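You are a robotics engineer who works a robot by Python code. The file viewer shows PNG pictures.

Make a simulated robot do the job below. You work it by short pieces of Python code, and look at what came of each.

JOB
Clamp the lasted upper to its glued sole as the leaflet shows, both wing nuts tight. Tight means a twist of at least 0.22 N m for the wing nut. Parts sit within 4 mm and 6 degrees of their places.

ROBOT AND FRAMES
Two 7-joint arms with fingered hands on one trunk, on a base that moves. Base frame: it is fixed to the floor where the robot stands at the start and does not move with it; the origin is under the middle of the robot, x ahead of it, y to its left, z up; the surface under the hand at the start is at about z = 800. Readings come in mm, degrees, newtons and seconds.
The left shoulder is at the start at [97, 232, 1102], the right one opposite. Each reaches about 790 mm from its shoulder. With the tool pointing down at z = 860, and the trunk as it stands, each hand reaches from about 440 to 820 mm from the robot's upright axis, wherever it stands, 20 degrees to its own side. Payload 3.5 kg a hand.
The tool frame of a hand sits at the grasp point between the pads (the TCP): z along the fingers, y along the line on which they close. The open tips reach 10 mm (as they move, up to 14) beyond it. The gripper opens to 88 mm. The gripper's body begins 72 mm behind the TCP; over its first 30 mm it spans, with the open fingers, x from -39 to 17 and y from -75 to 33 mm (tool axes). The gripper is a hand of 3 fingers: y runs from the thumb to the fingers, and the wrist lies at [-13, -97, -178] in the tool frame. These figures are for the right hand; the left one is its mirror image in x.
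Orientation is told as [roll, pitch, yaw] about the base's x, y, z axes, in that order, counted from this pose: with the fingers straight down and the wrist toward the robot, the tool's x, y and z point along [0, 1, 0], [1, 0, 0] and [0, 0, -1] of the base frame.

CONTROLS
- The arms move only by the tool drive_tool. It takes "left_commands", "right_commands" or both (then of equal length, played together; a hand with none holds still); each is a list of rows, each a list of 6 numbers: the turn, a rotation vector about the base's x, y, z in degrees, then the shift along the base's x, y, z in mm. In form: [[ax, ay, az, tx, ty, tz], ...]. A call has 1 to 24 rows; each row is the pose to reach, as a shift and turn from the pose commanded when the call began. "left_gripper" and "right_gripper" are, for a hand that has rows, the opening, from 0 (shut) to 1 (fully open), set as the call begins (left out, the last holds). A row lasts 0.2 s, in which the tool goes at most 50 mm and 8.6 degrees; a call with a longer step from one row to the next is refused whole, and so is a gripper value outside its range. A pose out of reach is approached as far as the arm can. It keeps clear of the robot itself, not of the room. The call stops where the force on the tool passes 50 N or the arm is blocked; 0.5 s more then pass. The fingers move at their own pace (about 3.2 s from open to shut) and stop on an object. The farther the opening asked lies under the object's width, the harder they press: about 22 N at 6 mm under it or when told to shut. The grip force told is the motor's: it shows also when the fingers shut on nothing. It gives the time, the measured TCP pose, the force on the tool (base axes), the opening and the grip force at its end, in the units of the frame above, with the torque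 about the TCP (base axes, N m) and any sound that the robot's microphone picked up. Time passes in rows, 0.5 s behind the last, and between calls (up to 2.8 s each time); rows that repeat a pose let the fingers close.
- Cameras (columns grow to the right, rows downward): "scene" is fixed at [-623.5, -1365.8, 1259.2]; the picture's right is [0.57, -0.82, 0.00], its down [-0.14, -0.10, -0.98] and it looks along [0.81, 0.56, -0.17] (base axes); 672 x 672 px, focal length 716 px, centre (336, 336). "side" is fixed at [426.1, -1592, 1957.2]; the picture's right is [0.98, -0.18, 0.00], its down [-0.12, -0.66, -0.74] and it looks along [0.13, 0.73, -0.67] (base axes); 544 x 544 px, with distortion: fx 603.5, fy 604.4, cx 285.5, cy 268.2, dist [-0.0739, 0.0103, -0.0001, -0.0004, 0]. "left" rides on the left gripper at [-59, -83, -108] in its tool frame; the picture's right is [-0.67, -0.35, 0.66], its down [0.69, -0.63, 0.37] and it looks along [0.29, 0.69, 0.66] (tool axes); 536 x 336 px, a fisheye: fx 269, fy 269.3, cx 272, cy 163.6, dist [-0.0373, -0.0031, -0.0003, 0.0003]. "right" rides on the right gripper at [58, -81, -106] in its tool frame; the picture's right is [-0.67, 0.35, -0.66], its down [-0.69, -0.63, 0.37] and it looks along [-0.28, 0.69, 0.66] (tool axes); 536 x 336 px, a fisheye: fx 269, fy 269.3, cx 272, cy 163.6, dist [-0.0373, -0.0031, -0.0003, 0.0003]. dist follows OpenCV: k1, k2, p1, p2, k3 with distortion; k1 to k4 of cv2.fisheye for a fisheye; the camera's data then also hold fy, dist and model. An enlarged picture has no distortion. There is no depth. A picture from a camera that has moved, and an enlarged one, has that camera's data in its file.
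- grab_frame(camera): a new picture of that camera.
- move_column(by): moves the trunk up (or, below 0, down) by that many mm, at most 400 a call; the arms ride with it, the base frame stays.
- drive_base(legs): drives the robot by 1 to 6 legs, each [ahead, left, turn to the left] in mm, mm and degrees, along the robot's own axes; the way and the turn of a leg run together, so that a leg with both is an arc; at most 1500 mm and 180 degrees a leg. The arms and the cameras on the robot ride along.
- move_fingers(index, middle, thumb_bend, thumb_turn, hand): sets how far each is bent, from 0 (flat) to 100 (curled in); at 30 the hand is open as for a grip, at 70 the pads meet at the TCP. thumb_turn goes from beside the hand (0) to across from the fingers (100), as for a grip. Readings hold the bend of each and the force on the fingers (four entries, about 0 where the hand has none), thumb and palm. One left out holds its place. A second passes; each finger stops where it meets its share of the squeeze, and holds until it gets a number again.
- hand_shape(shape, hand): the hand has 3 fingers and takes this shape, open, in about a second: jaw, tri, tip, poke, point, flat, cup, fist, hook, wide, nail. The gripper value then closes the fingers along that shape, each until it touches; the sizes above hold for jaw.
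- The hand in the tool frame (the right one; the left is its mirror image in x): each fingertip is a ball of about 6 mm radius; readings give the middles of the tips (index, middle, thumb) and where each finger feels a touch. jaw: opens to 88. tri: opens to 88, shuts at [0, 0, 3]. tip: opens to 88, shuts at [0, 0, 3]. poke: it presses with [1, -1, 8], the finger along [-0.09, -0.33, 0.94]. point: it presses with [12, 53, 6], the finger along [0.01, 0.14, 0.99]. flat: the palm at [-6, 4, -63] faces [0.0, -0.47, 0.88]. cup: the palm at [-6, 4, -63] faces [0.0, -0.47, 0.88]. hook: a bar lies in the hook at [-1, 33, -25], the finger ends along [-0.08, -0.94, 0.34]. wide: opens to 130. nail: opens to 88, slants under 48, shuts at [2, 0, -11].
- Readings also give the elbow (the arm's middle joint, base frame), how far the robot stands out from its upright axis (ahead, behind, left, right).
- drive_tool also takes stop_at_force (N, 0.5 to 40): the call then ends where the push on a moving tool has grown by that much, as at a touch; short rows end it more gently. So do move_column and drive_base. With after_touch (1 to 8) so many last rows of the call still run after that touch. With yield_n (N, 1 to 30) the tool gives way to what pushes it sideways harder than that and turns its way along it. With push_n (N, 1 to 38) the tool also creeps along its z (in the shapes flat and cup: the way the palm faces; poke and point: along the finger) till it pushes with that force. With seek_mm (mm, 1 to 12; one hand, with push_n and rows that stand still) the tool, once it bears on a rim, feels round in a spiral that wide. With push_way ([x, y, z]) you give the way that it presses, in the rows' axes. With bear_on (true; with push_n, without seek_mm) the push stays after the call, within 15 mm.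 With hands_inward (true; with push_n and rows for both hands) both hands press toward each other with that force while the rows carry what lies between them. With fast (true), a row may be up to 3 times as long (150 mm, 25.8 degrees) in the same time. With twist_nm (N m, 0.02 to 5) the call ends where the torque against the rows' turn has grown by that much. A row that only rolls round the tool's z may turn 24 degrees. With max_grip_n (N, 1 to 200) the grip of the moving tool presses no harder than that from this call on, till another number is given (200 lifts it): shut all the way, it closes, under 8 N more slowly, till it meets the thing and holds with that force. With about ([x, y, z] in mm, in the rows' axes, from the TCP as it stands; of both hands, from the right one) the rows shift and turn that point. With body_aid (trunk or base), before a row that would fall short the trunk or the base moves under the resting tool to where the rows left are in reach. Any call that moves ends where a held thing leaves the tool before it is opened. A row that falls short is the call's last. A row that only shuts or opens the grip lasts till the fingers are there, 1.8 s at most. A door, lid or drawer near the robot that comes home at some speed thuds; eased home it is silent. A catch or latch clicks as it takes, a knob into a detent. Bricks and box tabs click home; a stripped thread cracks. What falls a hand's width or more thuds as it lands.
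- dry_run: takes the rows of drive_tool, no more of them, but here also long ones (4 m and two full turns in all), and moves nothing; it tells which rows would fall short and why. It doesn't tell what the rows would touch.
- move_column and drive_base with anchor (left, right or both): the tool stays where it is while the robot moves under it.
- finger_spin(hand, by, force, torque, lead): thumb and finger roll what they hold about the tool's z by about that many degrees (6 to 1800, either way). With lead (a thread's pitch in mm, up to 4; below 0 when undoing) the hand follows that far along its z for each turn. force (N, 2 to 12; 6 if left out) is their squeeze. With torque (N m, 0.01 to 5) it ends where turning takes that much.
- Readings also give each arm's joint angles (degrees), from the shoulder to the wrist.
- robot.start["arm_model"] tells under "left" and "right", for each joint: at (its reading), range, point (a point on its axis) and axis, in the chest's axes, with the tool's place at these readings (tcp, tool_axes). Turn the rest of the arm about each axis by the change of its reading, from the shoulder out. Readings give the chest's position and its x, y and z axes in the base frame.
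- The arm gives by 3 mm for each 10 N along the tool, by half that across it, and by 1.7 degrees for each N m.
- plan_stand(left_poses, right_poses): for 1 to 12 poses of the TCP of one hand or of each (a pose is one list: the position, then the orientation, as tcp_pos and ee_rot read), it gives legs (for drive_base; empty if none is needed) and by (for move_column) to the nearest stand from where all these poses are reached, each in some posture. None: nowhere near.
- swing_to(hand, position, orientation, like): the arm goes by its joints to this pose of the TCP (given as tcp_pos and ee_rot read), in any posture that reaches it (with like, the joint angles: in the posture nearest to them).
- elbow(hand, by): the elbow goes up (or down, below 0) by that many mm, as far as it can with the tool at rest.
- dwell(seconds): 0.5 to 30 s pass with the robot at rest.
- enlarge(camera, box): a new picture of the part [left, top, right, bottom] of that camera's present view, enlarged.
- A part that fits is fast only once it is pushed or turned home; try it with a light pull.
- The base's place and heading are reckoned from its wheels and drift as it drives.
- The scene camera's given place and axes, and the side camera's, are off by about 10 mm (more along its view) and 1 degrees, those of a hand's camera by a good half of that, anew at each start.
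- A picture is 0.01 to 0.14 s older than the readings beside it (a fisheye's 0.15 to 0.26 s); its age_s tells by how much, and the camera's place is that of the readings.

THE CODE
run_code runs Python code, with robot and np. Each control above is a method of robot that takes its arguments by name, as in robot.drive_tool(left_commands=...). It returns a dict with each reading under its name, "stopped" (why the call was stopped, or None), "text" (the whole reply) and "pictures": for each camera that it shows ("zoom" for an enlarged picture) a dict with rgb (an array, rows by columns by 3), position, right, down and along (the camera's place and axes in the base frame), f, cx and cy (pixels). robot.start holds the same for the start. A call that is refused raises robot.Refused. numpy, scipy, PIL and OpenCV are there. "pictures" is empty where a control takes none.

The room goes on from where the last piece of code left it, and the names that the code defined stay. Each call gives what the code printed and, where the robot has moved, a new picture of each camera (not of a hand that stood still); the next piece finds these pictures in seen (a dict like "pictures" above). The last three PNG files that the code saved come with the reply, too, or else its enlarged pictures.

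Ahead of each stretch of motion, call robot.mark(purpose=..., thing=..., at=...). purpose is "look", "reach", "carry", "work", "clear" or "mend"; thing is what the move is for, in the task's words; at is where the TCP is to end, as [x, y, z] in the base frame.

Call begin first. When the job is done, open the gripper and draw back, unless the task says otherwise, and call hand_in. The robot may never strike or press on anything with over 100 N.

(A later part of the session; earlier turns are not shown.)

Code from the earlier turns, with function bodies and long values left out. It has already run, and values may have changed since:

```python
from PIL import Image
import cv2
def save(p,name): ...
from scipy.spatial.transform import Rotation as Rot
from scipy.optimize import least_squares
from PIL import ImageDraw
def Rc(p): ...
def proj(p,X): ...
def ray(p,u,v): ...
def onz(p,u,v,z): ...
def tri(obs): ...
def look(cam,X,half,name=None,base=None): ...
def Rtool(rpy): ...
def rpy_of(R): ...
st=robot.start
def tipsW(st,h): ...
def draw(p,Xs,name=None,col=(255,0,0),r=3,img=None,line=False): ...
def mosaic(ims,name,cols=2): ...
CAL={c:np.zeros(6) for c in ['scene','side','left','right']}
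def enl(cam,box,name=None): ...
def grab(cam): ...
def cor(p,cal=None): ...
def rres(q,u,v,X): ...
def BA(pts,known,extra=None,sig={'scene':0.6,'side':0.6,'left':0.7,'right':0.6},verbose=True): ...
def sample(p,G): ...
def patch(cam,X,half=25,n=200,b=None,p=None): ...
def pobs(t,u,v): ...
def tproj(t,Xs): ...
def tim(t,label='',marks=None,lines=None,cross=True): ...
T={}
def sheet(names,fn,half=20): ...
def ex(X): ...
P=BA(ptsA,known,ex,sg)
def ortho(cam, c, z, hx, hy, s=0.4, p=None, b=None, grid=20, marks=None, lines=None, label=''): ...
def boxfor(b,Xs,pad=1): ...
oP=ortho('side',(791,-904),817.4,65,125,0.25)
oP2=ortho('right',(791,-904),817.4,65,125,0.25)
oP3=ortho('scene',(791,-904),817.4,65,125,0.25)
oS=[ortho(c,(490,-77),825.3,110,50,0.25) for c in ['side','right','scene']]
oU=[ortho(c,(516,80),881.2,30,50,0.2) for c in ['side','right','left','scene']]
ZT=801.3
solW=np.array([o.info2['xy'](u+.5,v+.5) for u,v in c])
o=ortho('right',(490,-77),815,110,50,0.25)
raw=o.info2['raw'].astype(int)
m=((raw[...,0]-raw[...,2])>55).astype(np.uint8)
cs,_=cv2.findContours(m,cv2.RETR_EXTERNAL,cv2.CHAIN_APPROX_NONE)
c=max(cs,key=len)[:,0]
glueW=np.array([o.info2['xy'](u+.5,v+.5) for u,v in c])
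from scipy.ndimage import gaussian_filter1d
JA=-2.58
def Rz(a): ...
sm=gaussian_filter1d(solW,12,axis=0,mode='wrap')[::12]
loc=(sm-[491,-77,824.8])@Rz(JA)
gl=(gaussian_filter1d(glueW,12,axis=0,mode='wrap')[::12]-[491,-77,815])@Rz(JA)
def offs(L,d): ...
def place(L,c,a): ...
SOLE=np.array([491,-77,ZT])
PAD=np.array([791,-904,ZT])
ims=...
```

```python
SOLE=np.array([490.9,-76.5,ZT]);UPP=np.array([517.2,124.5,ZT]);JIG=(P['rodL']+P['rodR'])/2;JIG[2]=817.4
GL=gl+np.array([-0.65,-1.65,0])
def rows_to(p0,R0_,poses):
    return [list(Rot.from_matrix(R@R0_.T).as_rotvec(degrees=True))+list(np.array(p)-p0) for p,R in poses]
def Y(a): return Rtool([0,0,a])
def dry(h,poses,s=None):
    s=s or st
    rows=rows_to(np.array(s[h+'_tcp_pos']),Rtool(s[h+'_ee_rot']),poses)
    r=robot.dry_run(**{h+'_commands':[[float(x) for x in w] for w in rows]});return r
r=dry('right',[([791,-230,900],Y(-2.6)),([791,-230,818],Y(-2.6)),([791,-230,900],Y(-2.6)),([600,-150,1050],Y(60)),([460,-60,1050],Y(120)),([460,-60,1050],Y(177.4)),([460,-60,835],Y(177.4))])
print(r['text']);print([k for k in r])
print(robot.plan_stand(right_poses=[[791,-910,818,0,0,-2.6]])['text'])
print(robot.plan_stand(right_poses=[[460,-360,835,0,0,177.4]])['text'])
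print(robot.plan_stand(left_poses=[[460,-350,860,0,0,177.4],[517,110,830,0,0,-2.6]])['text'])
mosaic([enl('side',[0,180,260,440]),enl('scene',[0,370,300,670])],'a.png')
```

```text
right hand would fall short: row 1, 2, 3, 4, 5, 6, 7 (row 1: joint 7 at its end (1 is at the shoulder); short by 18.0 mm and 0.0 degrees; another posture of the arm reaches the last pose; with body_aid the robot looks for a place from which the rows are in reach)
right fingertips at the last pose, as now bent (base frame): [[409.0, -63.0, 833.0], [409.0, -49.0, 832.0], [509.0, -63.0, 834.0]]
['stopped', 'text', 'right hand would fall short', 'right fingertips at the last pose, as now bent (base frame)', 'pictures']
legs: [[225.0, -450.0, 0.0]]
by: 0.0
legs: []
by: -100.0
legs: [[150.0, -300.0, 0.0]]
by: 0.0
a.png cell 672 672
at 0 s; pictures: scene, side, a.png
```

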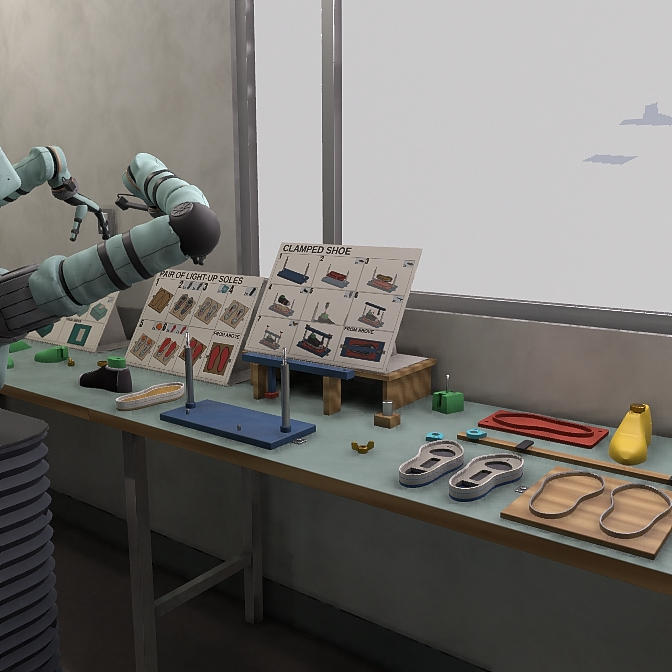

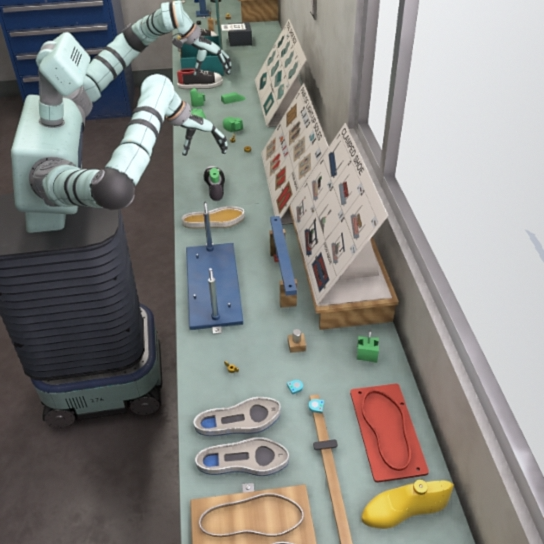

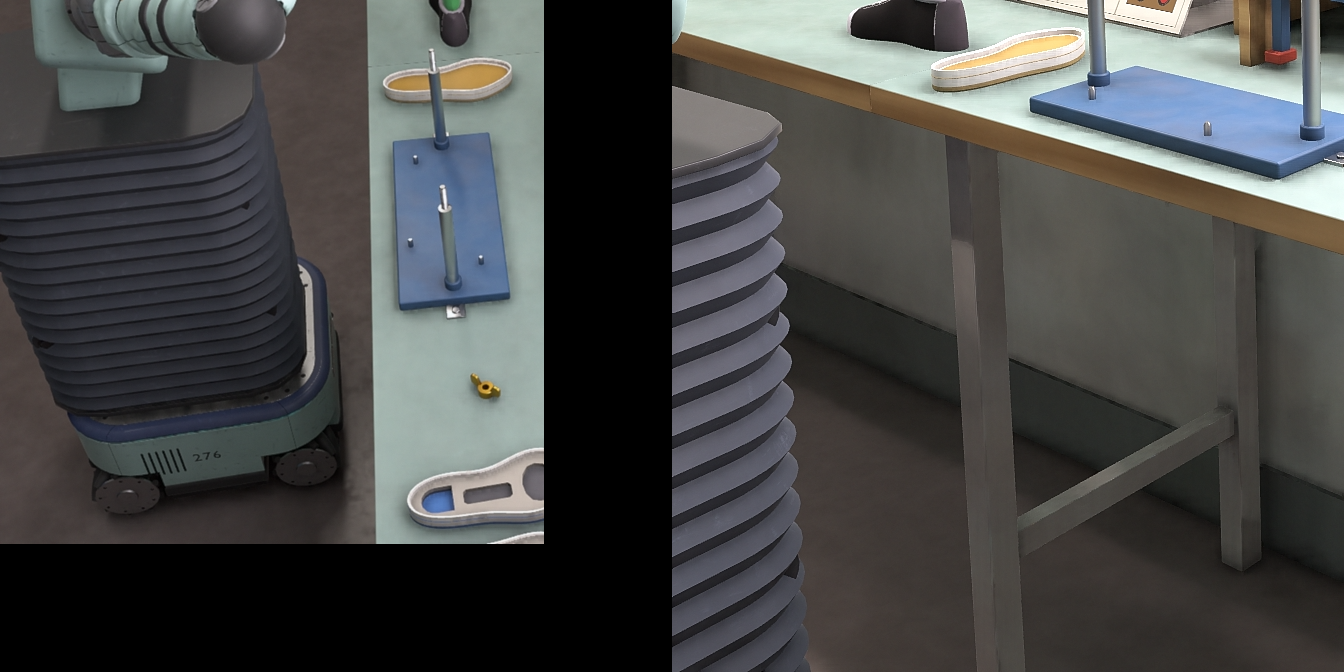

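```python
AM=robot.start['arm_model']
def rod(a,th):
    K=np.array([[0,-a[2],a[1]],[a[2],0,-a[0]],[-a[1],a[0],0]]);return np.eye(3)+np.sin(th)*K+(1-np.cos(th))*K@K
MOD={}
for h in AM:
    m=AM[h];ax=np.array(m['axis']);ax/=np.linalg.norm(ax,axis=1)[:,None]
    U,_,Vt=np.linalg.svd(np.array(m['tool_axes']).T)
    Ks=np.array([[[0,-a[2],a[1]],[a[2],0,-a[0]],[-a[1],a[0],0]] for a in ax])
    MOD[h]=dict(at=np.array(m['at']),lo=np.array(m['range'])[:,0],hi=np.array(m['range'])[:,1],pt=np.array(m['point']),ax=ax,tcp=np.array(m['tcp']),R=U@Vt,K=Ks,K2=Ks@Ks)
def chest(s): 
    U,_,Vt=np.linalg.svd(np.array(s['chest axes']).T);return np.array(s['chest position']),U@Vt
CH0=chest(st);I3=np.eye(3)
def fk(h,q,ch):
    m=MOD[h];R=ch[1].copy();t=ch[0].copy();ps=[];axs=[];th=np.radians(q-m['at'])
    Rs=I3+np.sin(th)[:,None,None]*m['K']+(1-np.cos(th))[:,None,None]*m['K2']
    for i in range(7):
        p=R@m['pt'][i]+t;ps.append(p);axs.append(R@m['ax'][i])
        R=R@Rs[i];t=p-R@m['pt'][i]
    return R@m['tcp']+t,R@m['R'],np.array(ps),np.array(axs)
def rv(R):
    c=np.clip((np.trace(R)-1)/2,-1,1);a=np.arccos(c);v=np.array([R[2,1]-R[1,2],R[0,2]-R[2,0],R[1,0]-R[0,1]]);n=np.linalg.norm(v)
    return v/n*a if n>1e-9 else v*0
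def jac(p,ps,axs): return np.vstack([np.cross(axs,p-ps).T/300,axs.T])
def ik(h,p,R,q0,ch,it=60,cen=0.0,mar=2):
    m=MOD[h];q=np.array(q0,float);lo=m['lo']+mar;hi=m['hi']-mar
    for k in range(it):
        x,Rr_,ps,axs=fk(h,q,ch);e=np.concatenate([(p-x)/300,rv(R@Rr_.T)])
        if np.linalg.norm(e)<3e-4 and (cen==0 or k>6): break
        J=jac(x,ps,axs);act=np.ones(7)
        for _ in range(2):
            Ja=J*act;Ji=Ja.T@np.linalg.inv(Ja@Ja.T+1e-3*np.eye(6));dq=Ji@e
            if cen and k<6:
                u=(q-(lo+hi)/2)/((hi-lo)/2);dq+=act*((np.eye(7)-Ji@Ja)@(-cen*u**5))
            bad=((q<=lo)&(dq<0))|((q>=hi)&(dq>0))
            if not bad.any():break
            act[bad]=0
        n=np.abs(dq).max()
        if n>0.4:dq*=0.4/n
        q=np.clip(q+np.degrees(dq),lo,hi)
    x,Rr_,ps,axs=fk(h,q,ch)
    return q,np.linalg.norm(p-x)+np.degrees(np.linalg.norm(rv(R@Rr_.T))),ps
for h in AM: print(fk(h,np.array(st[h+'_joint angles']),CH0)[0],st[h+'_tcp_pos'],fk(h,np.array(st[h+'_joint angles']),CH0)[2])
rng=np.random.default_rng(0)
def allik(h,p,R,ch,n=30):
    out=[]
    for i in range(n):
        q,e,ps=ik(h,np.array(p,float),R,rng.uniform(MOD[h]['lo'],MOD[h]['hi']),ch)
        if e<1: out.append((q,ps))
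    return out
for nm,p,y in [('pick',[720,-230,818],0),('y90',[420,-100,1050],90),('place',[400,-100,835],177.4)]:
    print(nm)
    for q,ps in sorted(allik('right',p,Y(y),CH0,40),key=lambda a:(a[0][5]>0,a[1][3][2])): print(q.round(0),ps[3].round(0))
```

```text
[ 538.76  179.52 1175.62] [540.6, 181.3, 1173.2] [[  75.55  172.6  1080.41]
 [  99.09  231.8  1102.31]
 [ 159.81  291.74 1132.1 ]
 [ 315.02  410.69 1215.78]
 [ 369.97  351.59 1267.61]
 [ 441.56  192.47 1353.26]
 [ 474.69  192.38 1309.46]]
[ 475.61 -204.45 1135.28] [478.3, -203.4, 1133.1] [[  75.47 -173.4  1080.47]
 [  99.03 -232.6  1102.45]
 [ 141.81 -306.14 1132.72]
 [ 260.2  -461.14 1217.8 ]
 [ 312.22 -391.7  1258.68]
 [ 378.36 -217.08 1312.84]
 [ 411.52 -217.11 1269.06]]
pick
[ 63.  12.  11.  61.  30. -88.  28.] [ 346. -251.  919.]
[ 65.   7.  21.  61.  22. -88.  22.] [ 347. -228.  919.]
[ 63.  13.  11.  61.  30. -88.  28.] [ 346. -252.  919.]
[ 65.   7.  22.  61.  22. -88.  22.] [ 347. -226.  919.]
[ 63.  14.   8.  61.  32. -88.  30.] [ 346. -258.  920.]
[ 69.  -0.  37.  61.   9. -86.  12.] [ 349. -191.  928.]
[ 63.  25. -11.  61.  46. -85.  40.] [ 349. -302.  935.]
[ 77.  45. -60.  62.  72. -65.  56.] [ 364. -363. 1022.]
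[112.  -2. 139.  61. -66. -43. -40.] [ 383. -128. 1104.]
[ 111.   40. -136.   61.  112.  -24.   53.] [ 389. -303. 1151.]
[ 111.   40. -136.   61.  112.  -24.   53.] [ 389. -303. 1151.]
[ 112.   39. -138.   61.  115.  -22.   52.] [ 390. -299. 1154.]
[ 68.   2.  33.  61. 142.  87. 144.] [ 348. -200.  925.]
[  71.   40.  -44.   61. -154.   72. -168.] [ 358. -353.  991.]
[  72.   41.  -48.   61. -152.   70. -166.] [ 359. -356.  998.]
[  78.   45.  -62.   62. -141.   63. -158.] [ 364. -364. 1027.]
[  96.   48.  -99.   62. -115.   44. -143.] [ 378. -352. 1097.]
[ 102.   46. -114.   62. -103.   36. -139.] [ 383. -337. 1121.]
[ 112.   40. -137.   61.  -78.   23. -139.] [ 389. -301. 1152.]
y90
[  71.   39.  -11.  115.  147. -135.   41.] [ 360. -358. 1002.]
[  72.   44.  -15.  115.  144. -127.   35.] [ 356. -375. 1016.]
[  74.   50.  -20.  115.  142. -117.   28.] [ 349. -396. 1038.]
[  81.   60.  -32.  115.  141. -100.   16.] [ 333. -426. 1086.]
[ 81.  61. -33. 115. 141. -99.  16.] [ 333. -427. 1087.]
[-49. 143.  80. 107. 161. -65. -25.] [ 252. -420. 1241.]
[-48. 143.  78. 107. 162. -64. -26.] [ 251. -419. 1244.]
[-48. 143.  78. 107. 162. -64. -26.] [ 251. -419. 1244.]
[128.  77. -96. 117. 155. -61. -21.] [ 273. -435. 1246.]
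[ 140.   75. -112.  116.  162.  -56.  -30.] [ 260. -421. 1278.]
[  73.   47.  -18.  115. -121.  122.  127.] [ 353. -386. 1027.]
[  76.   54.  -25.  115. -110.  110.  132.] [ 343. -409. 1056.]
[ 85.  65. -39. 115. -94.  93. 135.] [ 325. -435. 1108.]
[ 86.  66. -42. 116. -92.  91. 135.] [ 322. -438. 1117.]
[ 92.  70. -50. 116. -85.  84. 135.] [ 313. -444. 1143.]
[-64. 143.  98. 107. -66.  71. 125.] [ 265. -429. 1208.]
[-45. 143.  76. 107. -51.  63. 118.] [ 248. -416. 1249.]
[162. -20. 143. 115.  35. 138.  -9.] [ 224.   -2. 1262.]
[162. -19. 144. 115.  35. 137.  -8.] [ 223.   -4. 1266.]
[-36. 145.  64. 107. -41.  60. 113.] [ 239. -405. 1270.]
[ 149.   72. -124.  116.  -38.   52.  113.] [ 251. -407. 1301.]
place
[  70.   37.  -53.   97.  161. -143.  -45.] [ 357. -340.  976.]
[  71.   38.  -55.   97.  160. -141.  -47.] [ 359. -342.  981.]
[  71.   38.  -55.   97.  160. -140.  -48.] [ 359. -342.  982.]
[ 106.   45. -104.   97.  162.  -92.  -92.] [ 385. -322. 1143.]
[ 107.   45. -104.   97.  162.  -92.  -93.] [ 385. -322. 1144.]
[ 107.   45. -104.   97.  162.  -92.  -93.] [ 385. -322. 1144.]
[  67.   35.  -48.   97. -144.  154.   14.] [ 351. -333.  957.]
[  82.   44.  -70.   97. -107.  121.   33.] [ 373. -350. 1036.]
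[ 93.  46. -86.  97. -90. 106.  35.] [ 381. -344. 1087.]
[ 98.  46. -92.  97. -85. 101.  35.] [ 383. -338. 1106.]
[101.  46. -96.  97. -81.  98.  34.] [ 384. -334. 1119.]
[ 116.   41. -117.   97.  -59.   84.   28.] [ 384. -294. 1182.]
at 0 s; pictures: none, as the robot has not moved
```

```python
for x in [380,420,460]:
  for y in [-100,0,100,200]:
    r=dry('left',[([720,230,900],Y(0)),([720,230,818],Y(0)),([720,230,1000],Y(0)),([600,200,1050],Y(-60)),([x,y,1050],Y(-120)),([x,y,1050],Y(-180)),([x,y,950],Y(-180)),([x,y,835],Y(-180))])
    print(x,y,r['text'].split('\n')[0][:200])
def bestmargin(h,p,R,ch,sign=-1):
    best=None
    for q,ps in allik(h,p,R,ch,25):
        if np.sign(q[5])!=sign or q[0]<0: continue
        mg=np.minimum(q-MOD[h]['lo'],MOD[h]['hi']-q).min()
        if best is None or mg>best[0]:best=(round(mg),q.round(0),ps[3].round(0))
    return best
for p in [[400,0,835],[400,0,1050],[400,-100,835],[400,-100,1050],[400,100,835],[400,100,1050]]:
    print(p,bestmargin('left',p,Y(-180),CH0))
```

```text
380 -100 left hand would fall short: row 6, 7 (row 6: joint 5 at its end (1 is at the shoulder); short by 1.0 mm and 25.0 degrees; another posture of the arm reaches the last pose; with body_aid the robot look
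380 0 left hand would fall short: row 6, 7, 8 (row 6: joint 5 at its end (1 is at the shoulder); short by 1.0 mm and 37.0 degrees; another posture of the arm reaches the last pose; with body_aid the robot l
380 100 left hand would fall short: row 6, 7, 8 (row 6: joint 5 at its end (1 is at the shoulder); short by 1.0 mm and 54.0 degrees; another posture of the arm reaches the last pose; with body_aid the robot l
380 200 left hand would fall short: row 5, 6, 7, 8 (row 5: joint 5 at its end (1 is at the shoulder); short by 49.0 mm and 14.0 degrees; another posture of the arm reaches the last pose; with body_aid the rob
420 -100 left hand would fall short: row 6, 7, 8 (row 6: joint 5 at its end (1 is at the shoulder); short by 1.0 mm and 29.0 degrees; another posture of the arm reaches the last pose; with body_aid the robot l
420 0 left hand would fall short: row 6, 7, 8 (row 6: joint 5 at its end (1 is at the shoulder); short by 1.0 mm and 40.0 degrees; another posture of the arm reaches the last pose; with body_aid the robot l
420 100 left hand would fall short: row 6, 7, 8 (row 6: joint 5 at its end (1 is at the shoulder); short by 0.0 mm and 55.0 degrees; another posture of the arm reaches the last pose; with body_aid the robot l
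420 200 left hand would fall short: row 5, 6, 7, 8 (row 5: joint 5 at its end (1 is at the shoulder); short by 38.0 mm and 13.0 degrees; another posture of the arm reaches the last pose; with body_aid the rob
460 -100 left hand would fall short: row 6, 7, 8 (row 6: joint 5 at its end (1 is at the shoulder); short by 1.0 mm and 31.0 degrees; another posture of the arm reaches the last pose; with body_aid the robot l
460 0 left hand would fall short: row 6, 7, 8 (row 6: joint 5 at its end (1 is at the shoulder); short by 1.0 mm and 43.0 degrees; another posture of the arm reaches the last pose; with body_aid the robot l
460 100 left hand would fall short: row 6, 7, 8 (row 6: joint 5 at its end (1 is at the shoulder); short by 1.0 mm and 56.0 degrees; another posture of the arm reaches the last pose; with body_aid the robot l
460 200 left hand would fall short: row 5, 6, 7, 8 (row 5: joint 5 at its end (1 is at the shoulder); short by 29.0 mm and 13.0 degrees; another posture of the arm reaches the last pose; with body_aid the rob
[400, 0, 835] (8, array([ 133.,   12., -139.,   83., -156.,  -80., -126.]), array([ 360.,  133., 1220.]))
[400, 0, 1050] (2, array([ 101.,   26.,  -49.,   81., -160., -162.,  -14.]), array([ 402.,  234., 1115.]))
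[400, -100, 835] (14, array([ 128.,   -1., -133.,   61., -150.,  -92., -112.]), array([ 348.,   74., 1172.]))
[400, -100, 1050] (12, array([ 151.,    6., -135.,   58., -120., -124.,  -93.]), array([ 294.,   83., 1285.]))
[400, 100, 835] (8, array([  83.,   43.,  -72.,   97.,  156., -121.,  -67.]), array([ 375.,  346., 1040.]))
[400, 100, 1050] (7, array([  99.,   46.,  -54.,   94., -156., -157.,  -25.]), array([ 383.,  333., 1133.]))
at 0 s; pictures: scene, side
```

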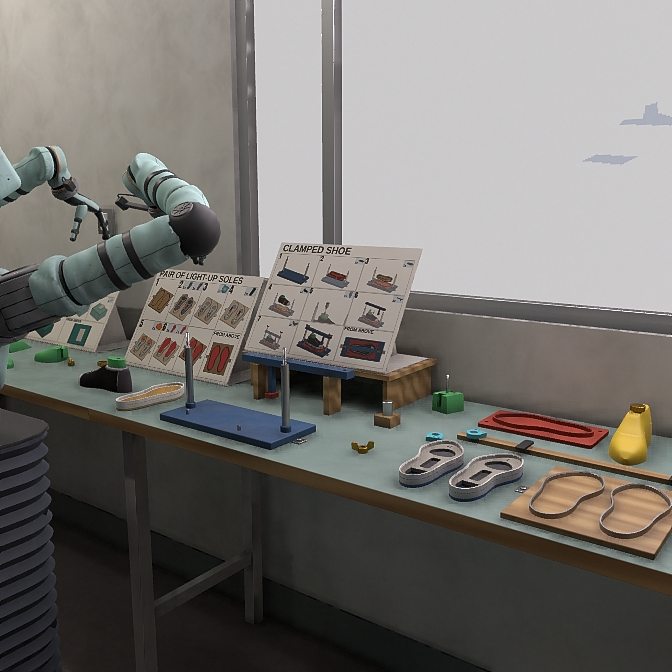

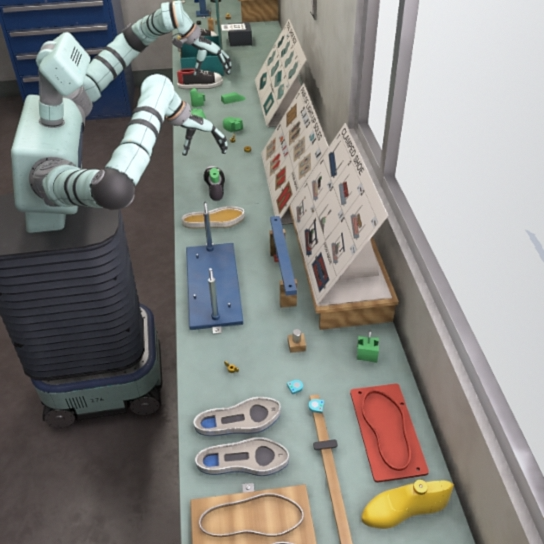

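```python
def short(r): return r['text'].split('\n')[0][:150]
for p in [[720,-230],[720,-130],[720,-330],[700,-400],[740,-230]]:
    print(p,short(dry('right',[(p+[950],Y(0)),(p+[818],Y(0))])))
for x in [400,460]:
  for y in [100,0,-100,-200,-300,-400]:
    r=dry('right',[([720,-230,900],Y(-2)),([720,-230,818],Y(-2)),([720,-230,900],Y(-2)),([600,-230,1020],Y(-60)),([x+60,y/2-115,1020],Y(-120)),([x,y,1020],Y(-180)),([x,y,950],Y(-180)),([x,y,835],Y(-180))])
    print(x,y,short(r))
Image.new('RGB',(8,8)).save('a.png')
```

```text
[720, -230] every row is in reach
[720, -130] every row is in reach
[720, -330] every row is in reach
[700, -400] right hand would fall short: row 1, 2 (row 1: joint 7 at its end (1 is at the shoulder); short by 30.0 mm and 0.0 degrees; another posture of the arm 
[740, -230] every row is in reach
400 100 every row is in reach
400 0 every row is in reach
400 -100 every row is in reach
400 -200 every row is in reach
400 -300 every row is in reach
400 -400 every row is in reach
460 100 right hand would fall short: row 6 (row 6: the arm would meet the robot's body; short by 73.0 mm and 24.0 degrees; another posture of the arm reaches 
460 0 every row is in reach
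460 -100 every row is in reach
460 -200 every row is in reach
460 -300 every row is in reach
460 -400 every row is in reach
at 0 s; pictures: scene, side, a.png
```

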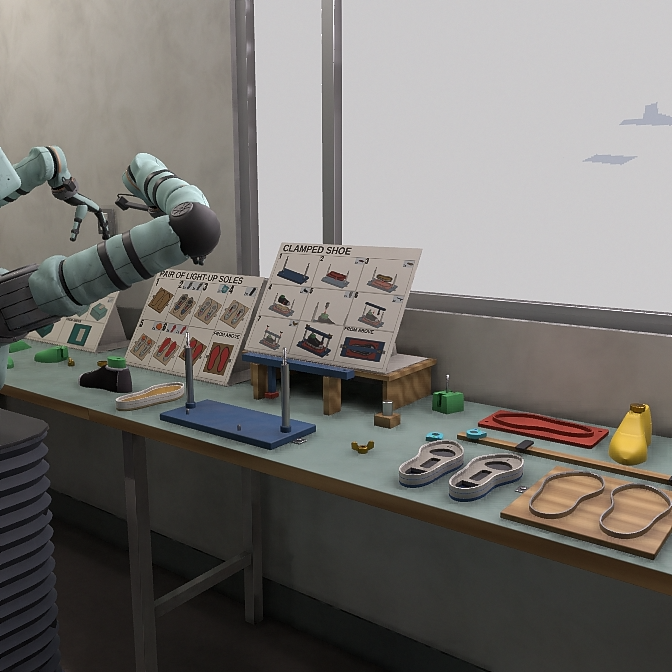

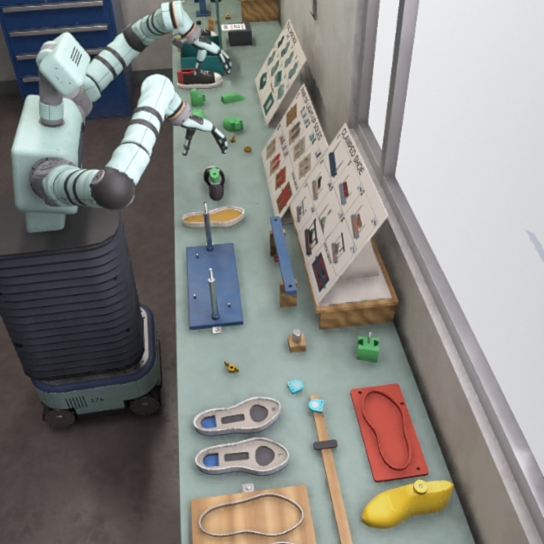

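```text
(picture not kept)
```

```python
B={c:grab(c) for c in CAL};sc=cor(B['scene']);sd=cor(B['side'])
print('table edge',[onz(sd,u,v,ZT) for u,v in [(174.5,210),(177,350),(181,520)]])
print('table back',[onz(sd,u,v,ZT) for u,v in [(398,335),(470,530)]])
print('leaflet TL',tri([(sc,282,243),(sd,346,122)]),'TR',tri([(sc,422,249),(sd,388,215)]),'BR',tri([(sc,385,374),(sd,317,304)]))
print('leaflet2 TL',tri([(sc,158,267),(sd,304,83)]))
print('column corner',tri([(sc,48,426),(sd,121,232)]),onz(sd,125,215,800),onz(sd,125,215,850))
print('base',onz(sd,156,350,270),onz(sd,161,404,70))
print('leg',onz(sc,255,622,0))
a=enl('side',[0,180,260,440]);im=draw(cor(a),[[x,y,z] for x,z in [(200,820),(250,270)] for y in range(-250,251,50)],'a.png')
for p in [[421,53],[447,240],[447,260],[574,-493],[585,-230],[404,-539]]:
    for y in [0,-45,-90]:
        print(p,y,short(dry('right',[([450,-230,1020],Y(y)),(p+[1000],Y(y)),(p+[820],Y(y))])))
```

```text
table edge [array([373.15,   7.9 , 801.3 ]), array([ 346.96, -580.16,  801.3 ]), array([  326.9 , -1022.85,   801.3 ])]
table back [array([ 906.03, -637.47,  801.3 ]), array([  882.72, -1153.62,   801.3 ])]
leaflet TL (array([ 872.38, -166.  , 1155.31]), [1.2, 1.2]) TR (array([ 853.14, -587.43, 1155.47]), [0.0, 0.0]) BR (array([ 703.48, -580.  ,  894.24]), [1.7, 1.7])
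leaflet2 TL (array([ 852.38,  284.65, 1067.61]), [3.2, 3.2])
column corner (array([206.23, -93.41, 818.81]), [2.1, 2.1]) [215.39  13.85 800.  ] [224.55 -55.1  850.  ]
base [ 233.97 -103.98  270.  ] [ 219.84 -198.44   70.  ]
leg [891.34 -24.4    0.  ]
[421, 53] 0 every row is in reach
[421, 53] -45 every row is in reach
[421, 53] -90 every row is in reach
[447, 240] 0 right hand would fall short: row 2, 3 (row 2: the arm would meet the robot's body; short by 33.0 mm and 0.0 degrees; no clear posture reaches the last
[447, 240] -45 right hand would fall short: row 2, 3 (row 2: the arm would meet the robot's body; short by 119.0 mm and 0.0 degrees; no clear posture reaches the las
[447, 240] -90 right hand would fall short: row 2, 3 (row 2: the arm would meet the robot's body; short by 175.0 mm and 0.0 degrees; no clear posture reaches the las
[447, 260] 0 right hand would fall short: row 2, 3 (row 2: the arm would meet the robot's body; short by 62.0 mm and 0.0 degrees; no clear posture reaches the last
[447, 260] -45 right hand would fall short: row 2, 3 (row 2: the arm would meet the robot's body; short by 136.0 mm and 0.0 degrees; no clear posture reaches the las
[447, 260] -90 right hand would fall short: row 2, 3 (row 2: the arm would meet the robot's body; short by 194.0 mm and 0.0 degrees; no clear posture reaches the las
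[574, -493] 0 right hand would fall short: row 2, 3 (row 2: joint 7 at its end (1 is at the shoulder); short by 66.0 mm and 0.0 degrees; another posture of the arm 
[574, -493] -45 every row is in reach
[574, -493] -90 every row is in reach
[585, -230] 0 every row is in reach
[585, -230] -45 every row is in reach
[585, -230] -90 every row is in reach
[404, -539] 0 right hand would fall short: row 2, 3 (row 2: joint 7 at its end (1 is at the shoulder); short by 97.0 mm and 0.0 degrees; another posture of the arm 
[404, -539] -45 every row is in reach
[404, -539] -90 every row is in reach
at 0 s; pictures: scene, side, a.png
```

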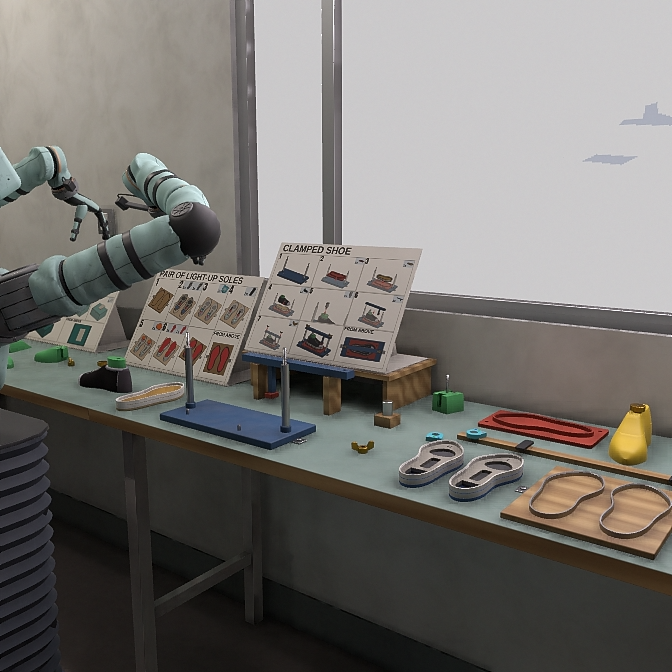

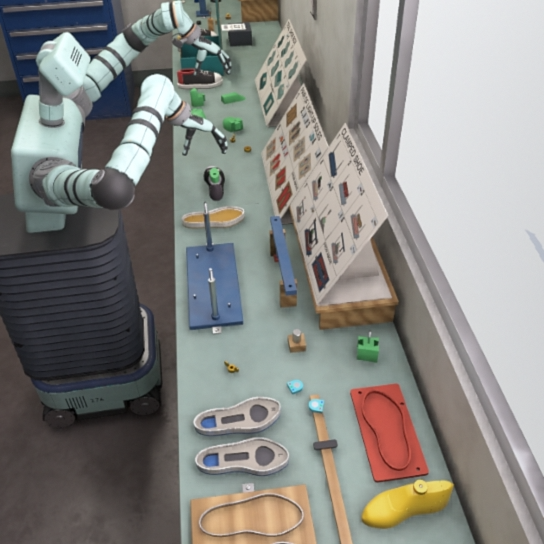

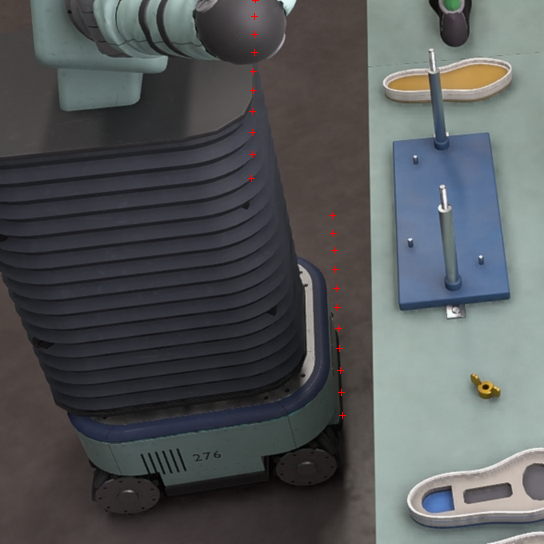

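```python
def show(r,h='right'):
    global st
    st={**st,**{k:v for k,v in r.items() if k!='pictures'}}
    print('stopped:',r['stopped'],'t',r.get('time'))
    for hh in ([h] if h!='both' else ['left','right']):
        print(' ',hh,{k[len(hh)+1:]:v for k,v in r.items() if k.startswith(hh+'_')})
    print(' ',{k:v for k,v in r.items() if not k.startswith(('left_','right_')) and k not in('pictures','text','stopped','time','stands out','chest axes')})
robot.mark(purpose="reach",thing="red sole pad",at=[538,-893,1133])
r=robot.drive_base(legs=[[60,-690,0]]);show(r,'both');print(r['text'])
```

```text
stopped: None t 3.9
  left {'tcp_pos': [599.4, -499.9, 1172.5], 'ee_rot': [0.1, 0.2, -0.1], 'ft_force': [-0.7, -0.8, 0.1], 'moment': [-0.02, 0.03, 0.03], 'opening': 87.6, 'grip_force': 0.1, 'shape': 'jaw', 'bend': [30.0, 30.0, 30.0, 97.0], 'finger forces': [0.0, 0.0, 0.1, 0.0, 0.1, 0.1], 'fingertips': [[-4.4, 49.1, 2.4], [9.2, 50.4, 2.5], [0.2, -49.7, 1.1]], 'joint angles': [113.1, 67.7, -55.1, 98.6, 124.0, -120.4, 96.7], 'elbow': [370.7, -272.2, 1217.6]}
  right {'tcp_pos': [534.7, -885.4, 1131.3], 'ee_rot': [0.0, 0.2, -0.1], 'ft_force': [-0.2, -0.2, 0.6], 'moment': [0.02, -0.06, 0.02], 'opening': 87.8, 'grip_force': 0.0, 'shape': 'jaw', 'bend': [30.0, 30.0, 30.0, 97.0], 'finger forces': [0.0, 0.1, 0.1, 0.0, 0.1, 0.0], 'fingertips': [[4.7, 49.2, 1.7], [-8.7, 50.3, 2.6], [0.2, -49.7, 0.8]], 'joint angles': [113.4, 81.9, -60.1, 118.5, -126.6, 110.9, -152.0], 'elbow': [316.3, -1142.5, 1218.0]}
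  {'trunk travel left (down, up)': [-168.0, 286.0], 'robot x, y, heading': [53.9, -677.6, -0.3], 'chest position': [95.9, -680.8, 1088.2]}
time: 3.9
left_tcp_pos: [599.4, -499.9, 1172.5]
left_ee_rot: [0.1, 0.2, -0.1]
left_ft_force: [-0.7, -0.8, 0.1]
left_moment: [-0.02, 0.03, 0.03]
left_opening: 87.6
left_grip_force: 0.1
left_shape: jaw
left_bend: [30.0, 30.0, 30.0, 97.0]
left_finger forces: [0.0, 0.0, 0.1, 0.0, 0.1, 0.1]
left_fingertips: [[-4.4, 49.1, 2.4], [9.2, 50.4, 2.5], [0.2, -49.7, 1.1]]
left_joint angles: [113.1, 67.7, -55.1, 98.6, 124.0, -120.4, 96.7]
left_elbow: [370.7, -272.2, 1217.6]
right_tcp_pos: [534.7, -885.4, 1131.3]
right_ee_rot: [0.0, 0.2, -0.1]
right_ft_force: [-0.2, -0.2, 0.6]
right_moment: [0.02, -0.06, 0.02]
right_opening: 87.8
right_grip_force: 0.0
right_shape: jaw
right_bend: [30.0, 30.0, 30.0, 97.0]
right_finger forces: [0.0, 0.1, 0.1, 0.0, 0.1, 0.0]
right_fingertips: [[4.7, 49.2, 1.7], [-8.7, 50.3, 2.6], [0.2, -49.7, 0.8]]
right_joint angles: [113.4, 81.9, -60.1, 118.5, -126.6, 110.9, -152.0]
right_elbow: [316.3, -1142.5, 1218.0]
trunk travel left (down, up): [-168.0, 286.0]
robot x, y, heading: [53.9, -677.6, -0.3]
stands out: [606.0, 233.0, 483.0, 522.0]
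chest position: [95.9, -680.8, 1088.2]
chest axes: [[0.9759, -0.0034, -0.2184], [0.0033, 1.0, -0.001], [0.2184, 0.0003, 0.9759]]
at 4 s; pictures: scene, right, left, side
```

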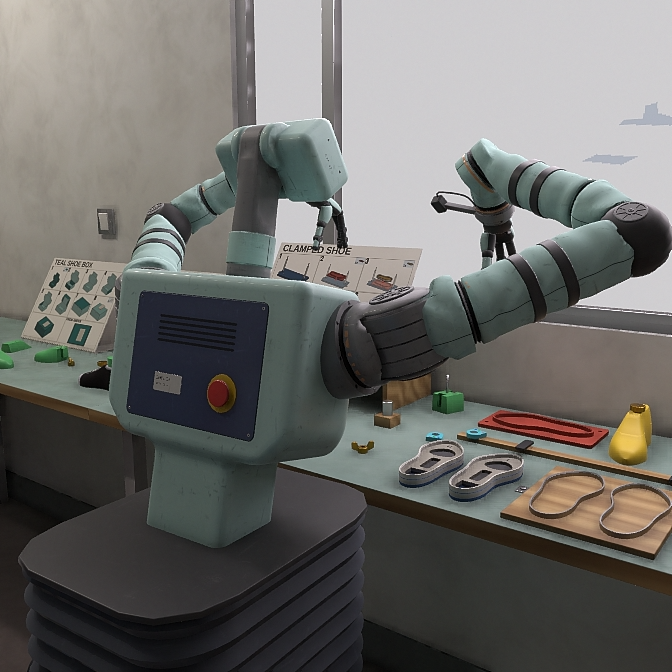

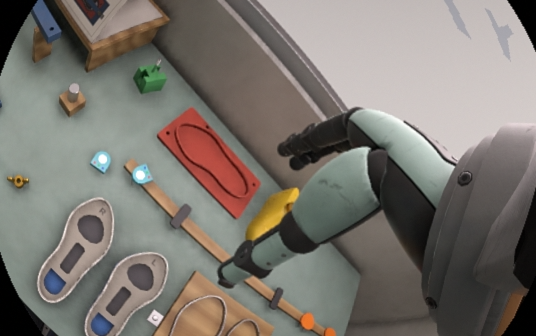

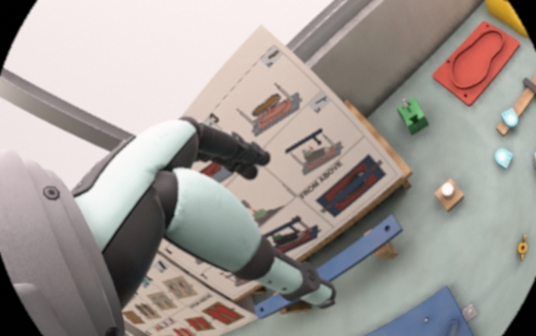

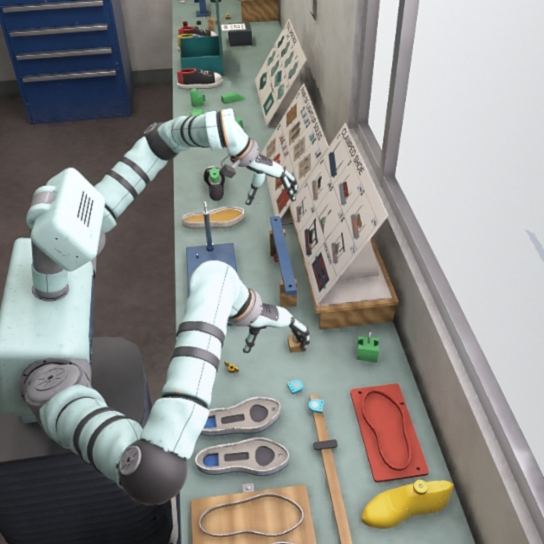

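```python
OW=np.zeros(4)  # odometry->world: dx,dy,dz,yaw about OWC
OWC=np.array([500.,-400,0])
def o2w(X): return (np.array(X,float)-OWC)@Rz(OW[3]).T+OWC+OW[:3]
def w2o(X): return (np.array(X,float)-OWC-OW[:3])@Rz(OW[3])+OWC
def cor(p,cal=None):
    if p.get('fixed'): return p
    c=(cal or CAL)[p['cam']]; R=Rc(p); q=dict(p)
    R2=Rot.from_rotvec(c[:3],degrees=True).as_matrix()@R;pos=np.array(p['position'])+c[3:]@R
    if p['cam'] in('left','right'): pos=o2w(pos);R2=R2@Rz(OW[3]).T
    q['right'],q['down'],q['along']=R2; q['position']=pos
    return q
P['padh1']=np.array([824.3,-1010.5,809.4]);P['padh2']=np.array([844.7,-846.2,809.4])
def tsheet(items,fn,half=20,cols=5):
    global B
    B={c:grab(c) for c in set(c for n,c in items)};ims=[]
    for n,c in items:
        tip=len(n)==2 and n[0] in 'lr'
        X=o2w(tipsW(st,'left' if n[0]=='l' else 'right'))[int(n[1])] if tip else P[n]
        T[n,c]=patch(c,X,half,200,B[c]);im=tim(T[n,c],n+' '+c)
        if tip: k=600/half;ImageDraw.Draw(im).ellipse([100-k,100-k,100+k,100+k],outline=(255,255,0))
        ims.append(im)
    mosaic(ims,fn,cols)
tsheet([('r1','side'),('r2','side'),('l0','side'),('l2','side'),('l2','scene')]+[(n,'right') for n in['padh1','padh2','padh3','hpin','nutR']]+[(n,'left') for n in['padh3','barL','barR','hpin','nutR']],'a.png')
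```

```text
a.png cell 200 200
at 4 s; pictures: a.png
```

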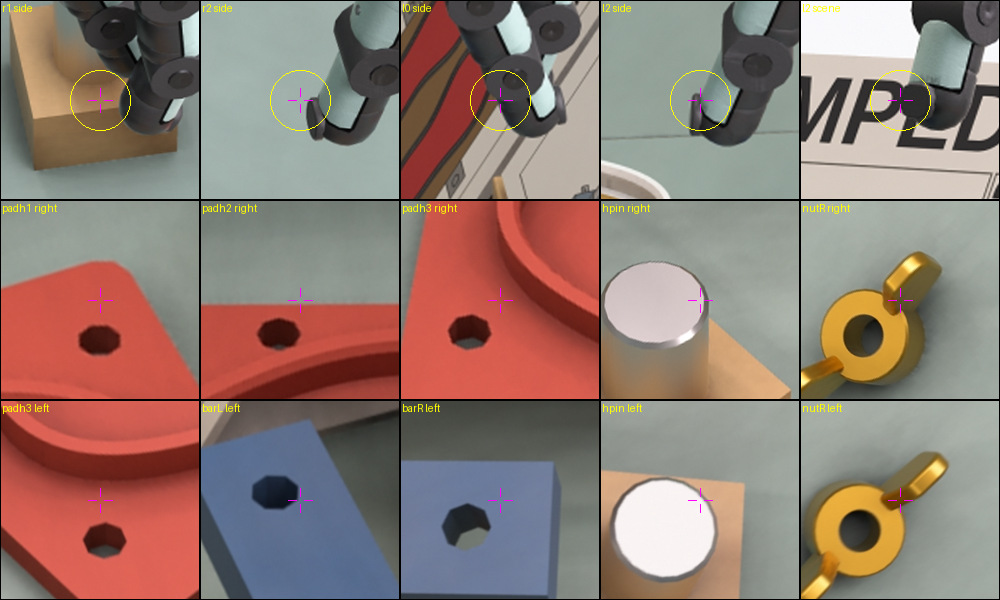

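```python
def locate(pk,apply=True,w_yaw=1.0):
    obs=[];OW0=OW.copy()
    for (n,c),uv in pk.items():
        p,u,v=pobs(T[n,c],*uv);tip=len(n)==2 and n[0] in 'lr'
        obs.append((p,u,v,tipsW(st,'left' if n[0]=='l' else 'right')[int(n[1])] if tip else P[n],tip))
    def f(x):
        OW[:]=x;return np.concatenate([rres(cor(p),u,v,o2w(X) if tip else X)[0] for p,u,v,X,tip in obs]+[[x[2]*0.3,(x[3]-OW0[3])*w_yaw]])
    s=least_squares(f,OW0+1e-3,x_scale=[1,1,1,.1]);res=f(s.x)[:-2].reshape(-1,3)
    print('OW',s.x,'res',np.linalg.norm(res,axis=1),'tcpW',o2w(st['left_tcp_pos']),o2w(st['right_tcp_pos']))
    if not apply: OW[:]=OW0
pk={('r1','side'):(150,104),('r2','side'):(144,113),('l0','side'):(134,110),('l2','side'):(127,116),('l2','scene'):(137,100),
('padh1','right'):(99.5,140),('padh2','right'):(79,134.5),('padh3','right'):(69.5,132),('hpin','right'):(55,103),('nutR','right'):(64.5,135.5),
('padh3','left'):(105,140.5),('barL','left'):(75.5,92.5),('barR','left'):(66.5,126),('hpin','left'):(63.5,128.5),('nutR','left'):(59.5,130.5)}
locate({k:v for k,v in pk.items() if k[1]=='right'},False,.3);locate({k:v for k,v in pk.items() if k[1]=='left'},False,.3);locate({k:v for k,v in pk.items() if k[1][0]=='s'},False,.3)
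locate(pk,True,.3)
rim=offs(GL,10.85)
for x in [-30,-20,-15,-10,-5,0,5]:
    print(x,[round(float(np.interp(x,*(lambda a:(a[np.argsort(a[:,0]),0],a[np.argsort(a[:,0]),1]))(rim[(rim[:,1]*s>0)&(abs(rim[:,0])<60)]))),1) for s in(1,-1)])
```

```text
OW [ 4.86 -7.37  0.42  0.46] res [0.16 0.19 0.07 0.12 0.09] tcpW [ 605.06 -506.47 1172.92] [ 543.46 -892.48 1131.72]
OW [ 3.97 -7.67  1.96  0.44] res [0.44 0.72 0.48 0.47 0.17] tcpW [ 604.13 -506.81 1174.46] [ 542.39 -892.79 1133.26]
OW [ 4.87 -4.85 -0.15  0.47] res [0.96 0.85 0.66 1.14 0.47] tcpW [ 605.09 -503.93 1172.35] [ 543.55 -889.95 1131.15]
OW [ 4.22 -7.3   1.39  0.46] res [1.89 1.65 0.65 0.73 1.79 0.43 0.06 0.23 0.46 0.73 0.49 0.77 0.84 0.98 0.49] tcpW [ 604.42 -506.39 1173.89] [ 542.85 -892.41 1132.69]
-30 [30.0, -35.7]
-20 [29.6, -36.3]
-15 [29.9, -36.8]
-10 [30.6, -37.4]
-5 [31.8, -38.3]
0 [33.4, -39.2]
5 [35.2, -40.2]
at 4 s; pictures: none, as the robot has not moved
```

```python
from scipy.spatial.transform import Slerp
CMD={h:[np.array(st[h+'_tcp_pos']),Rtool(st[h+'_ee_rot'])] for h in('left','right')}
CMD['right'][0][2]=1132.3;CMD['right'][1]=Rtool([0,0.1,-0.15]);CMD['left'][1]=Rtool([0,0.1,-0.15])
def path(h,wps,v=40,w=7.5,blend=25,ease=True,n=None):
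    Ps=[CMD[h][0]]+[np.array(p,float) for p,R in wps];Rs=[CMD[h][1]]+[R for p,R in wps]
    ts=[0]
    for i in range(len(wps)):
        ts.append(ts[-1]+max(np.linalg.norm(Ps[i+1]-Ps[i])/v,np.degrees(np.linalg.norm(rv(Rs[i+1]@Rs[i].T)))/w,1e-3))
    N=600;tt=np.linspace(0,ts[-1],N);Pd=np.stack([np.interp(tt,ts,np.array(Ps)[:,k]) for k in range(3)],1)
    if blend and len(wps)>1:
        sg_=min(blend/v/ts[-1]*N,N/6);m=int(4*sg_)+1
        ext=np.vstack([2*Pd[0]-Pd[m:0:-1],Pd,2*Pd[-1]-Pd[-2:-m-2:-1]]);Pd=gaussian_filter1d(ext,sg_,axis=0)[m:-m]
    sl=Slerp(ts,Rot.from_matrix(np.array(Rs)))
    if n is None: n=int(np.ceil(ts[-1]+(1 if ease and ts[-1]>1 else 0)))
    wt=np.ones(n)
    if ease and n>2: wt[0]=wt[-1]=.5
    s=np.cumsum(wt)/wt.sum()*ts[-1];s[-1]=ts[-1]
    return [(np.array([np.interp(a,tt,Pd[:,k]) for k in range(3)]),sl(min(a,ts[-1])).as_matrix()) for a in s]
def mkrows(h,poses): return [[float(x) for x in w] for w in rows_to(CMD[h][0],CMD[h][1],poses)]
def check(**hp):
    n=len(list(hp.values())[0]);idx=np.unique(np.linspace(0,n-1,min(n,24)).round().astype(int))
    r=robot.dry_run(**{h+'_commands':mkrows(h,[p[i] for i in idx]) for h,p in hp.items()});print(n,'rows;',r['text'][:400]);return 'short' not in r['text']
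def go(kw=None,quiet=False,**hp):
    kw=dict(kw or {});n=len(list(hp.values())[0]);k=int(np.ceil(n/24));step=int(np.ceil(n/k))
    for i in range(0,n,step):
        r=robot.drive_tool(**{h+'_commands':mkrows(h,p[i:i+step]) for h,p in hp.items()},**kw)
        for h,p in hp.items():
            CMD[h]=list(p[i:i+step][-1])
            if r['stopped']: CMD[h][0]=np.array(r[h+'_tcp_pos'])
        if r['stopped']: break
    if quiet:
        global st;st={**st,**{k:v for k,v in r.items() if k!='pictures'}}
    else:
        show(r,'both' if len(hp)>1 else list(hp)[0])
        for h in hp: print('  cmd',h,CMD[h][0],rpy_of(CMD[h][1]))
    return r
def Wp(p,yaw): return (w2o(p),Y(yaw-OW[3]))
def up(p,z): return np.array([p[0],p[1],z],float)
gpad=np.array([-12,-3.4,0]);Gp=PAD+Rz(JA+90)@gpad;print(Gp)
pp=path('right',[Wp(up(Gp,900)-[10,0,0],JA),Wp(up(Gp,842),JA)])
if check(right=pp):
    robot.mark(purpose="reach",thing="red sole pad",at=list(w2o(up(Gp,821))))
    r=go({'right_gripper':0.93},right=pp)
```

```text
[ 793.86 -916.14  801.3 ]
11 rows; every row is in reach
right fingertips at the last pose, as now bent (base frame): [[833.0, -909.0, 839.0], [833.0, -923.0, 838.0], [734.0, -909.0, 840.0]]
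stopped: None t 7.3
  right {'tcp_pos': [784.1, -910.9, 842.8], 'ee_rot': [0.0, 0.0, -2.8], 'ft_force': [0.2, 0.0, 0.5], 'moment': [0.0, 0.04, 0.0], 'opening': 82.9, 'grip_force': 0.0, 'shape': 'jaw', 'bend': [33.0, 33.0, 1.0, 98.0], 'finger forces': [0.1, 0.0, 0.1, 0.1, 0.0, 0.1], 'fingertips': [[4.8, 47.0, 3.1], [-9.1, 47.4, 3.2], [0.2, -47.4, 2.0]], 'joint angles': [84.7, 47.4, -69.5, 61.9, -136.4, 64.0, -153.7], 'elbow': [424.9, -1041.8, 1057.7]}
  {"right joints allow a turn about the tool's z of": [60.0, -10.0], 'trunk travel left (down, up)': [-168.0, 286.0], 'robot x, y, heading': [53.9, -677.4, -0.3], 'chest position': [96.5, -680.1, 1086.9]}
  cmd right [ 785.5  -911.17  840.61] [ 0.    0.   -3.04]
at 7 s; pictures: scene, right, side
```

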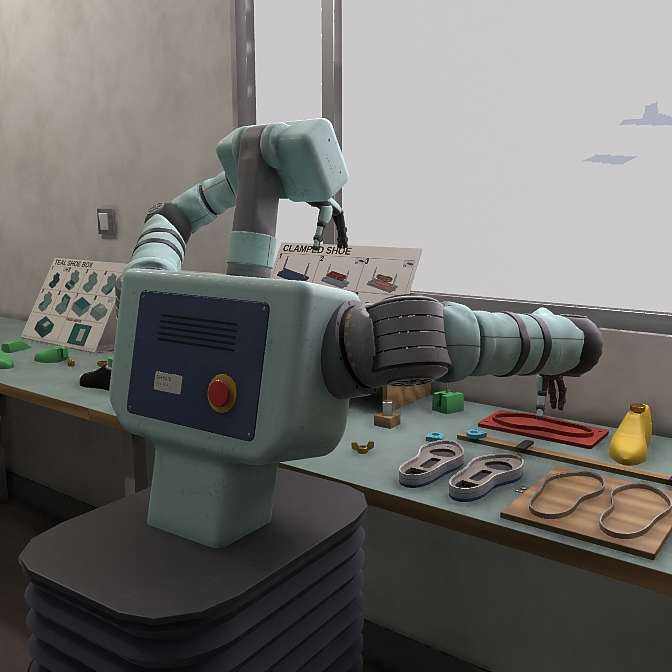

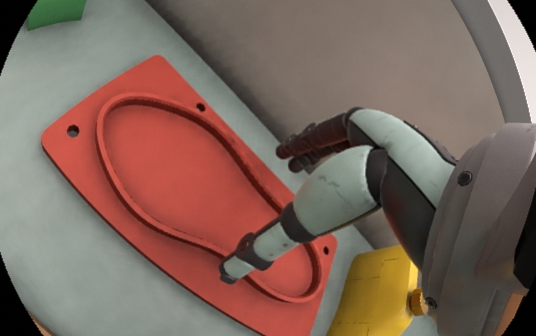

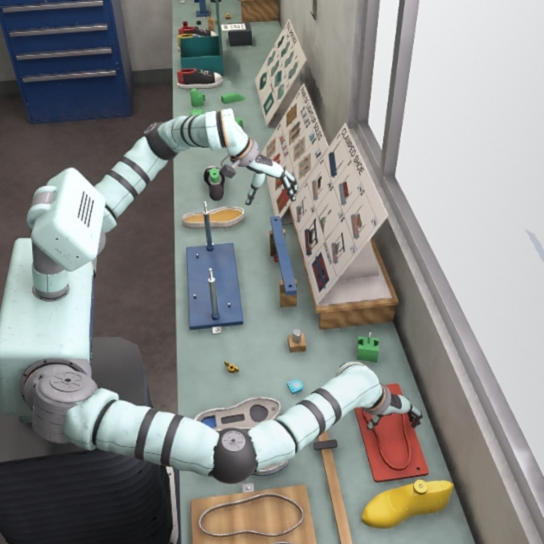

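```python
tsheet([('r1','side'),('r2','side'),('r0','scene'),('r1','scene'),('r2','scene')]+[(n,'right') for n in['padh1','padh2','padh3','r0','r2']],'a.png')
print(o2w(st['right_tcp_pos']))
```

```text
a.png cell 200 200
[ 792.45 -915.88  844.19]
at 7 s; pictures: a.png
```

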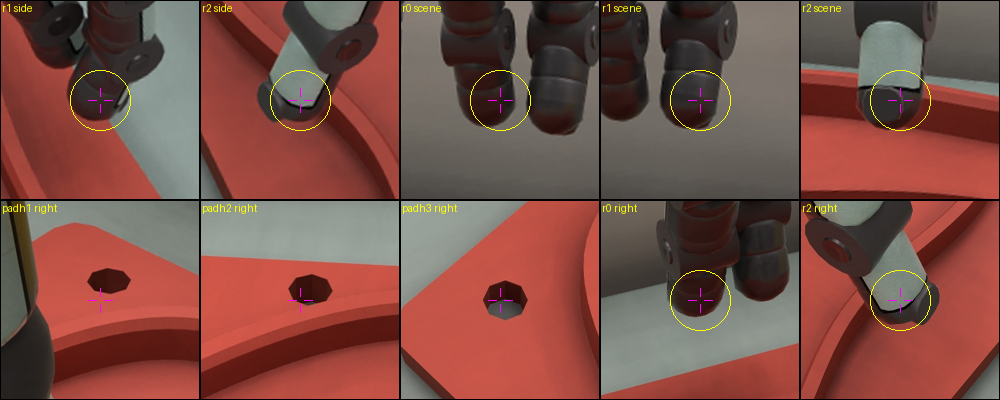

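```python
def rel(h,d,dyaw=0): return (CMD[h][0]+np.array(d,float),Rz(dyaw)@CMD[h][1])
r=go({'right_gripper':0.86,'stop_at_force':4},right=path('right',[rel('right',[1.6,-1,-22.5])],v=8))
tsheet([('r1','side'),('r2','side'),('r0','scene'),('r1','scene'),('r2','scene')]+[(n,'right') for n in['padh1','padh2','padh3','r0','r2']],'a.png')
print(o2w(st['right_tcp_pos']),o2w(tipsW(st,'right')))
```

```text
stopped: None t 8.8
  right {'tcp_pos': [786.5, -911.9, 819.5], 'ee_rot': [0.1, 0.1, -2.8], 'ft_force': [0.9, 0.7, -0.7], 'moment': [0.01, 0.04, -0.03], 'opening': 75.8, 'grip_force': 0.1, 'shape': 'jaw', 'bend': [36.0, 36.0, 35.0, 98.0], 'finger forces': [0.0, 0.0, 0.0, 0.0, 0.1, 0.0], 'fingertips': [[5.5, 44.4, 2.3], [-9.2, 44.4, 3.3], [-0.3, -44.5, 2.8]], 'joint angles': [81.7, 45.0, -67.3, 58.9, -138.2, 62.0, -154.3], 'elbow': [424.9, -1037.8, 1040.2]}
  {"right joints allow a turn about the tool's z of": [60.0, -10.0], 'trunk travel left (down, up)': [-168.0, 286.0], 'robot x, y, heading': [53.9, -677.4, -0.3], 'chest position': [96.1, -681.1, 1088.0]}
  cmd right [ 787.1  -912.17  818.11] [ 0.    0.   -3.04]
a.png cell 200 200
[ 794.86 -916.86  820.89] [[ 839.44 -913.17  818.52]
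 [ 838.84 -927.86  817.49]
 [ 750.38 -915.34  818.16]]
at 9 s; pictures: scene, right, side, a.png
```

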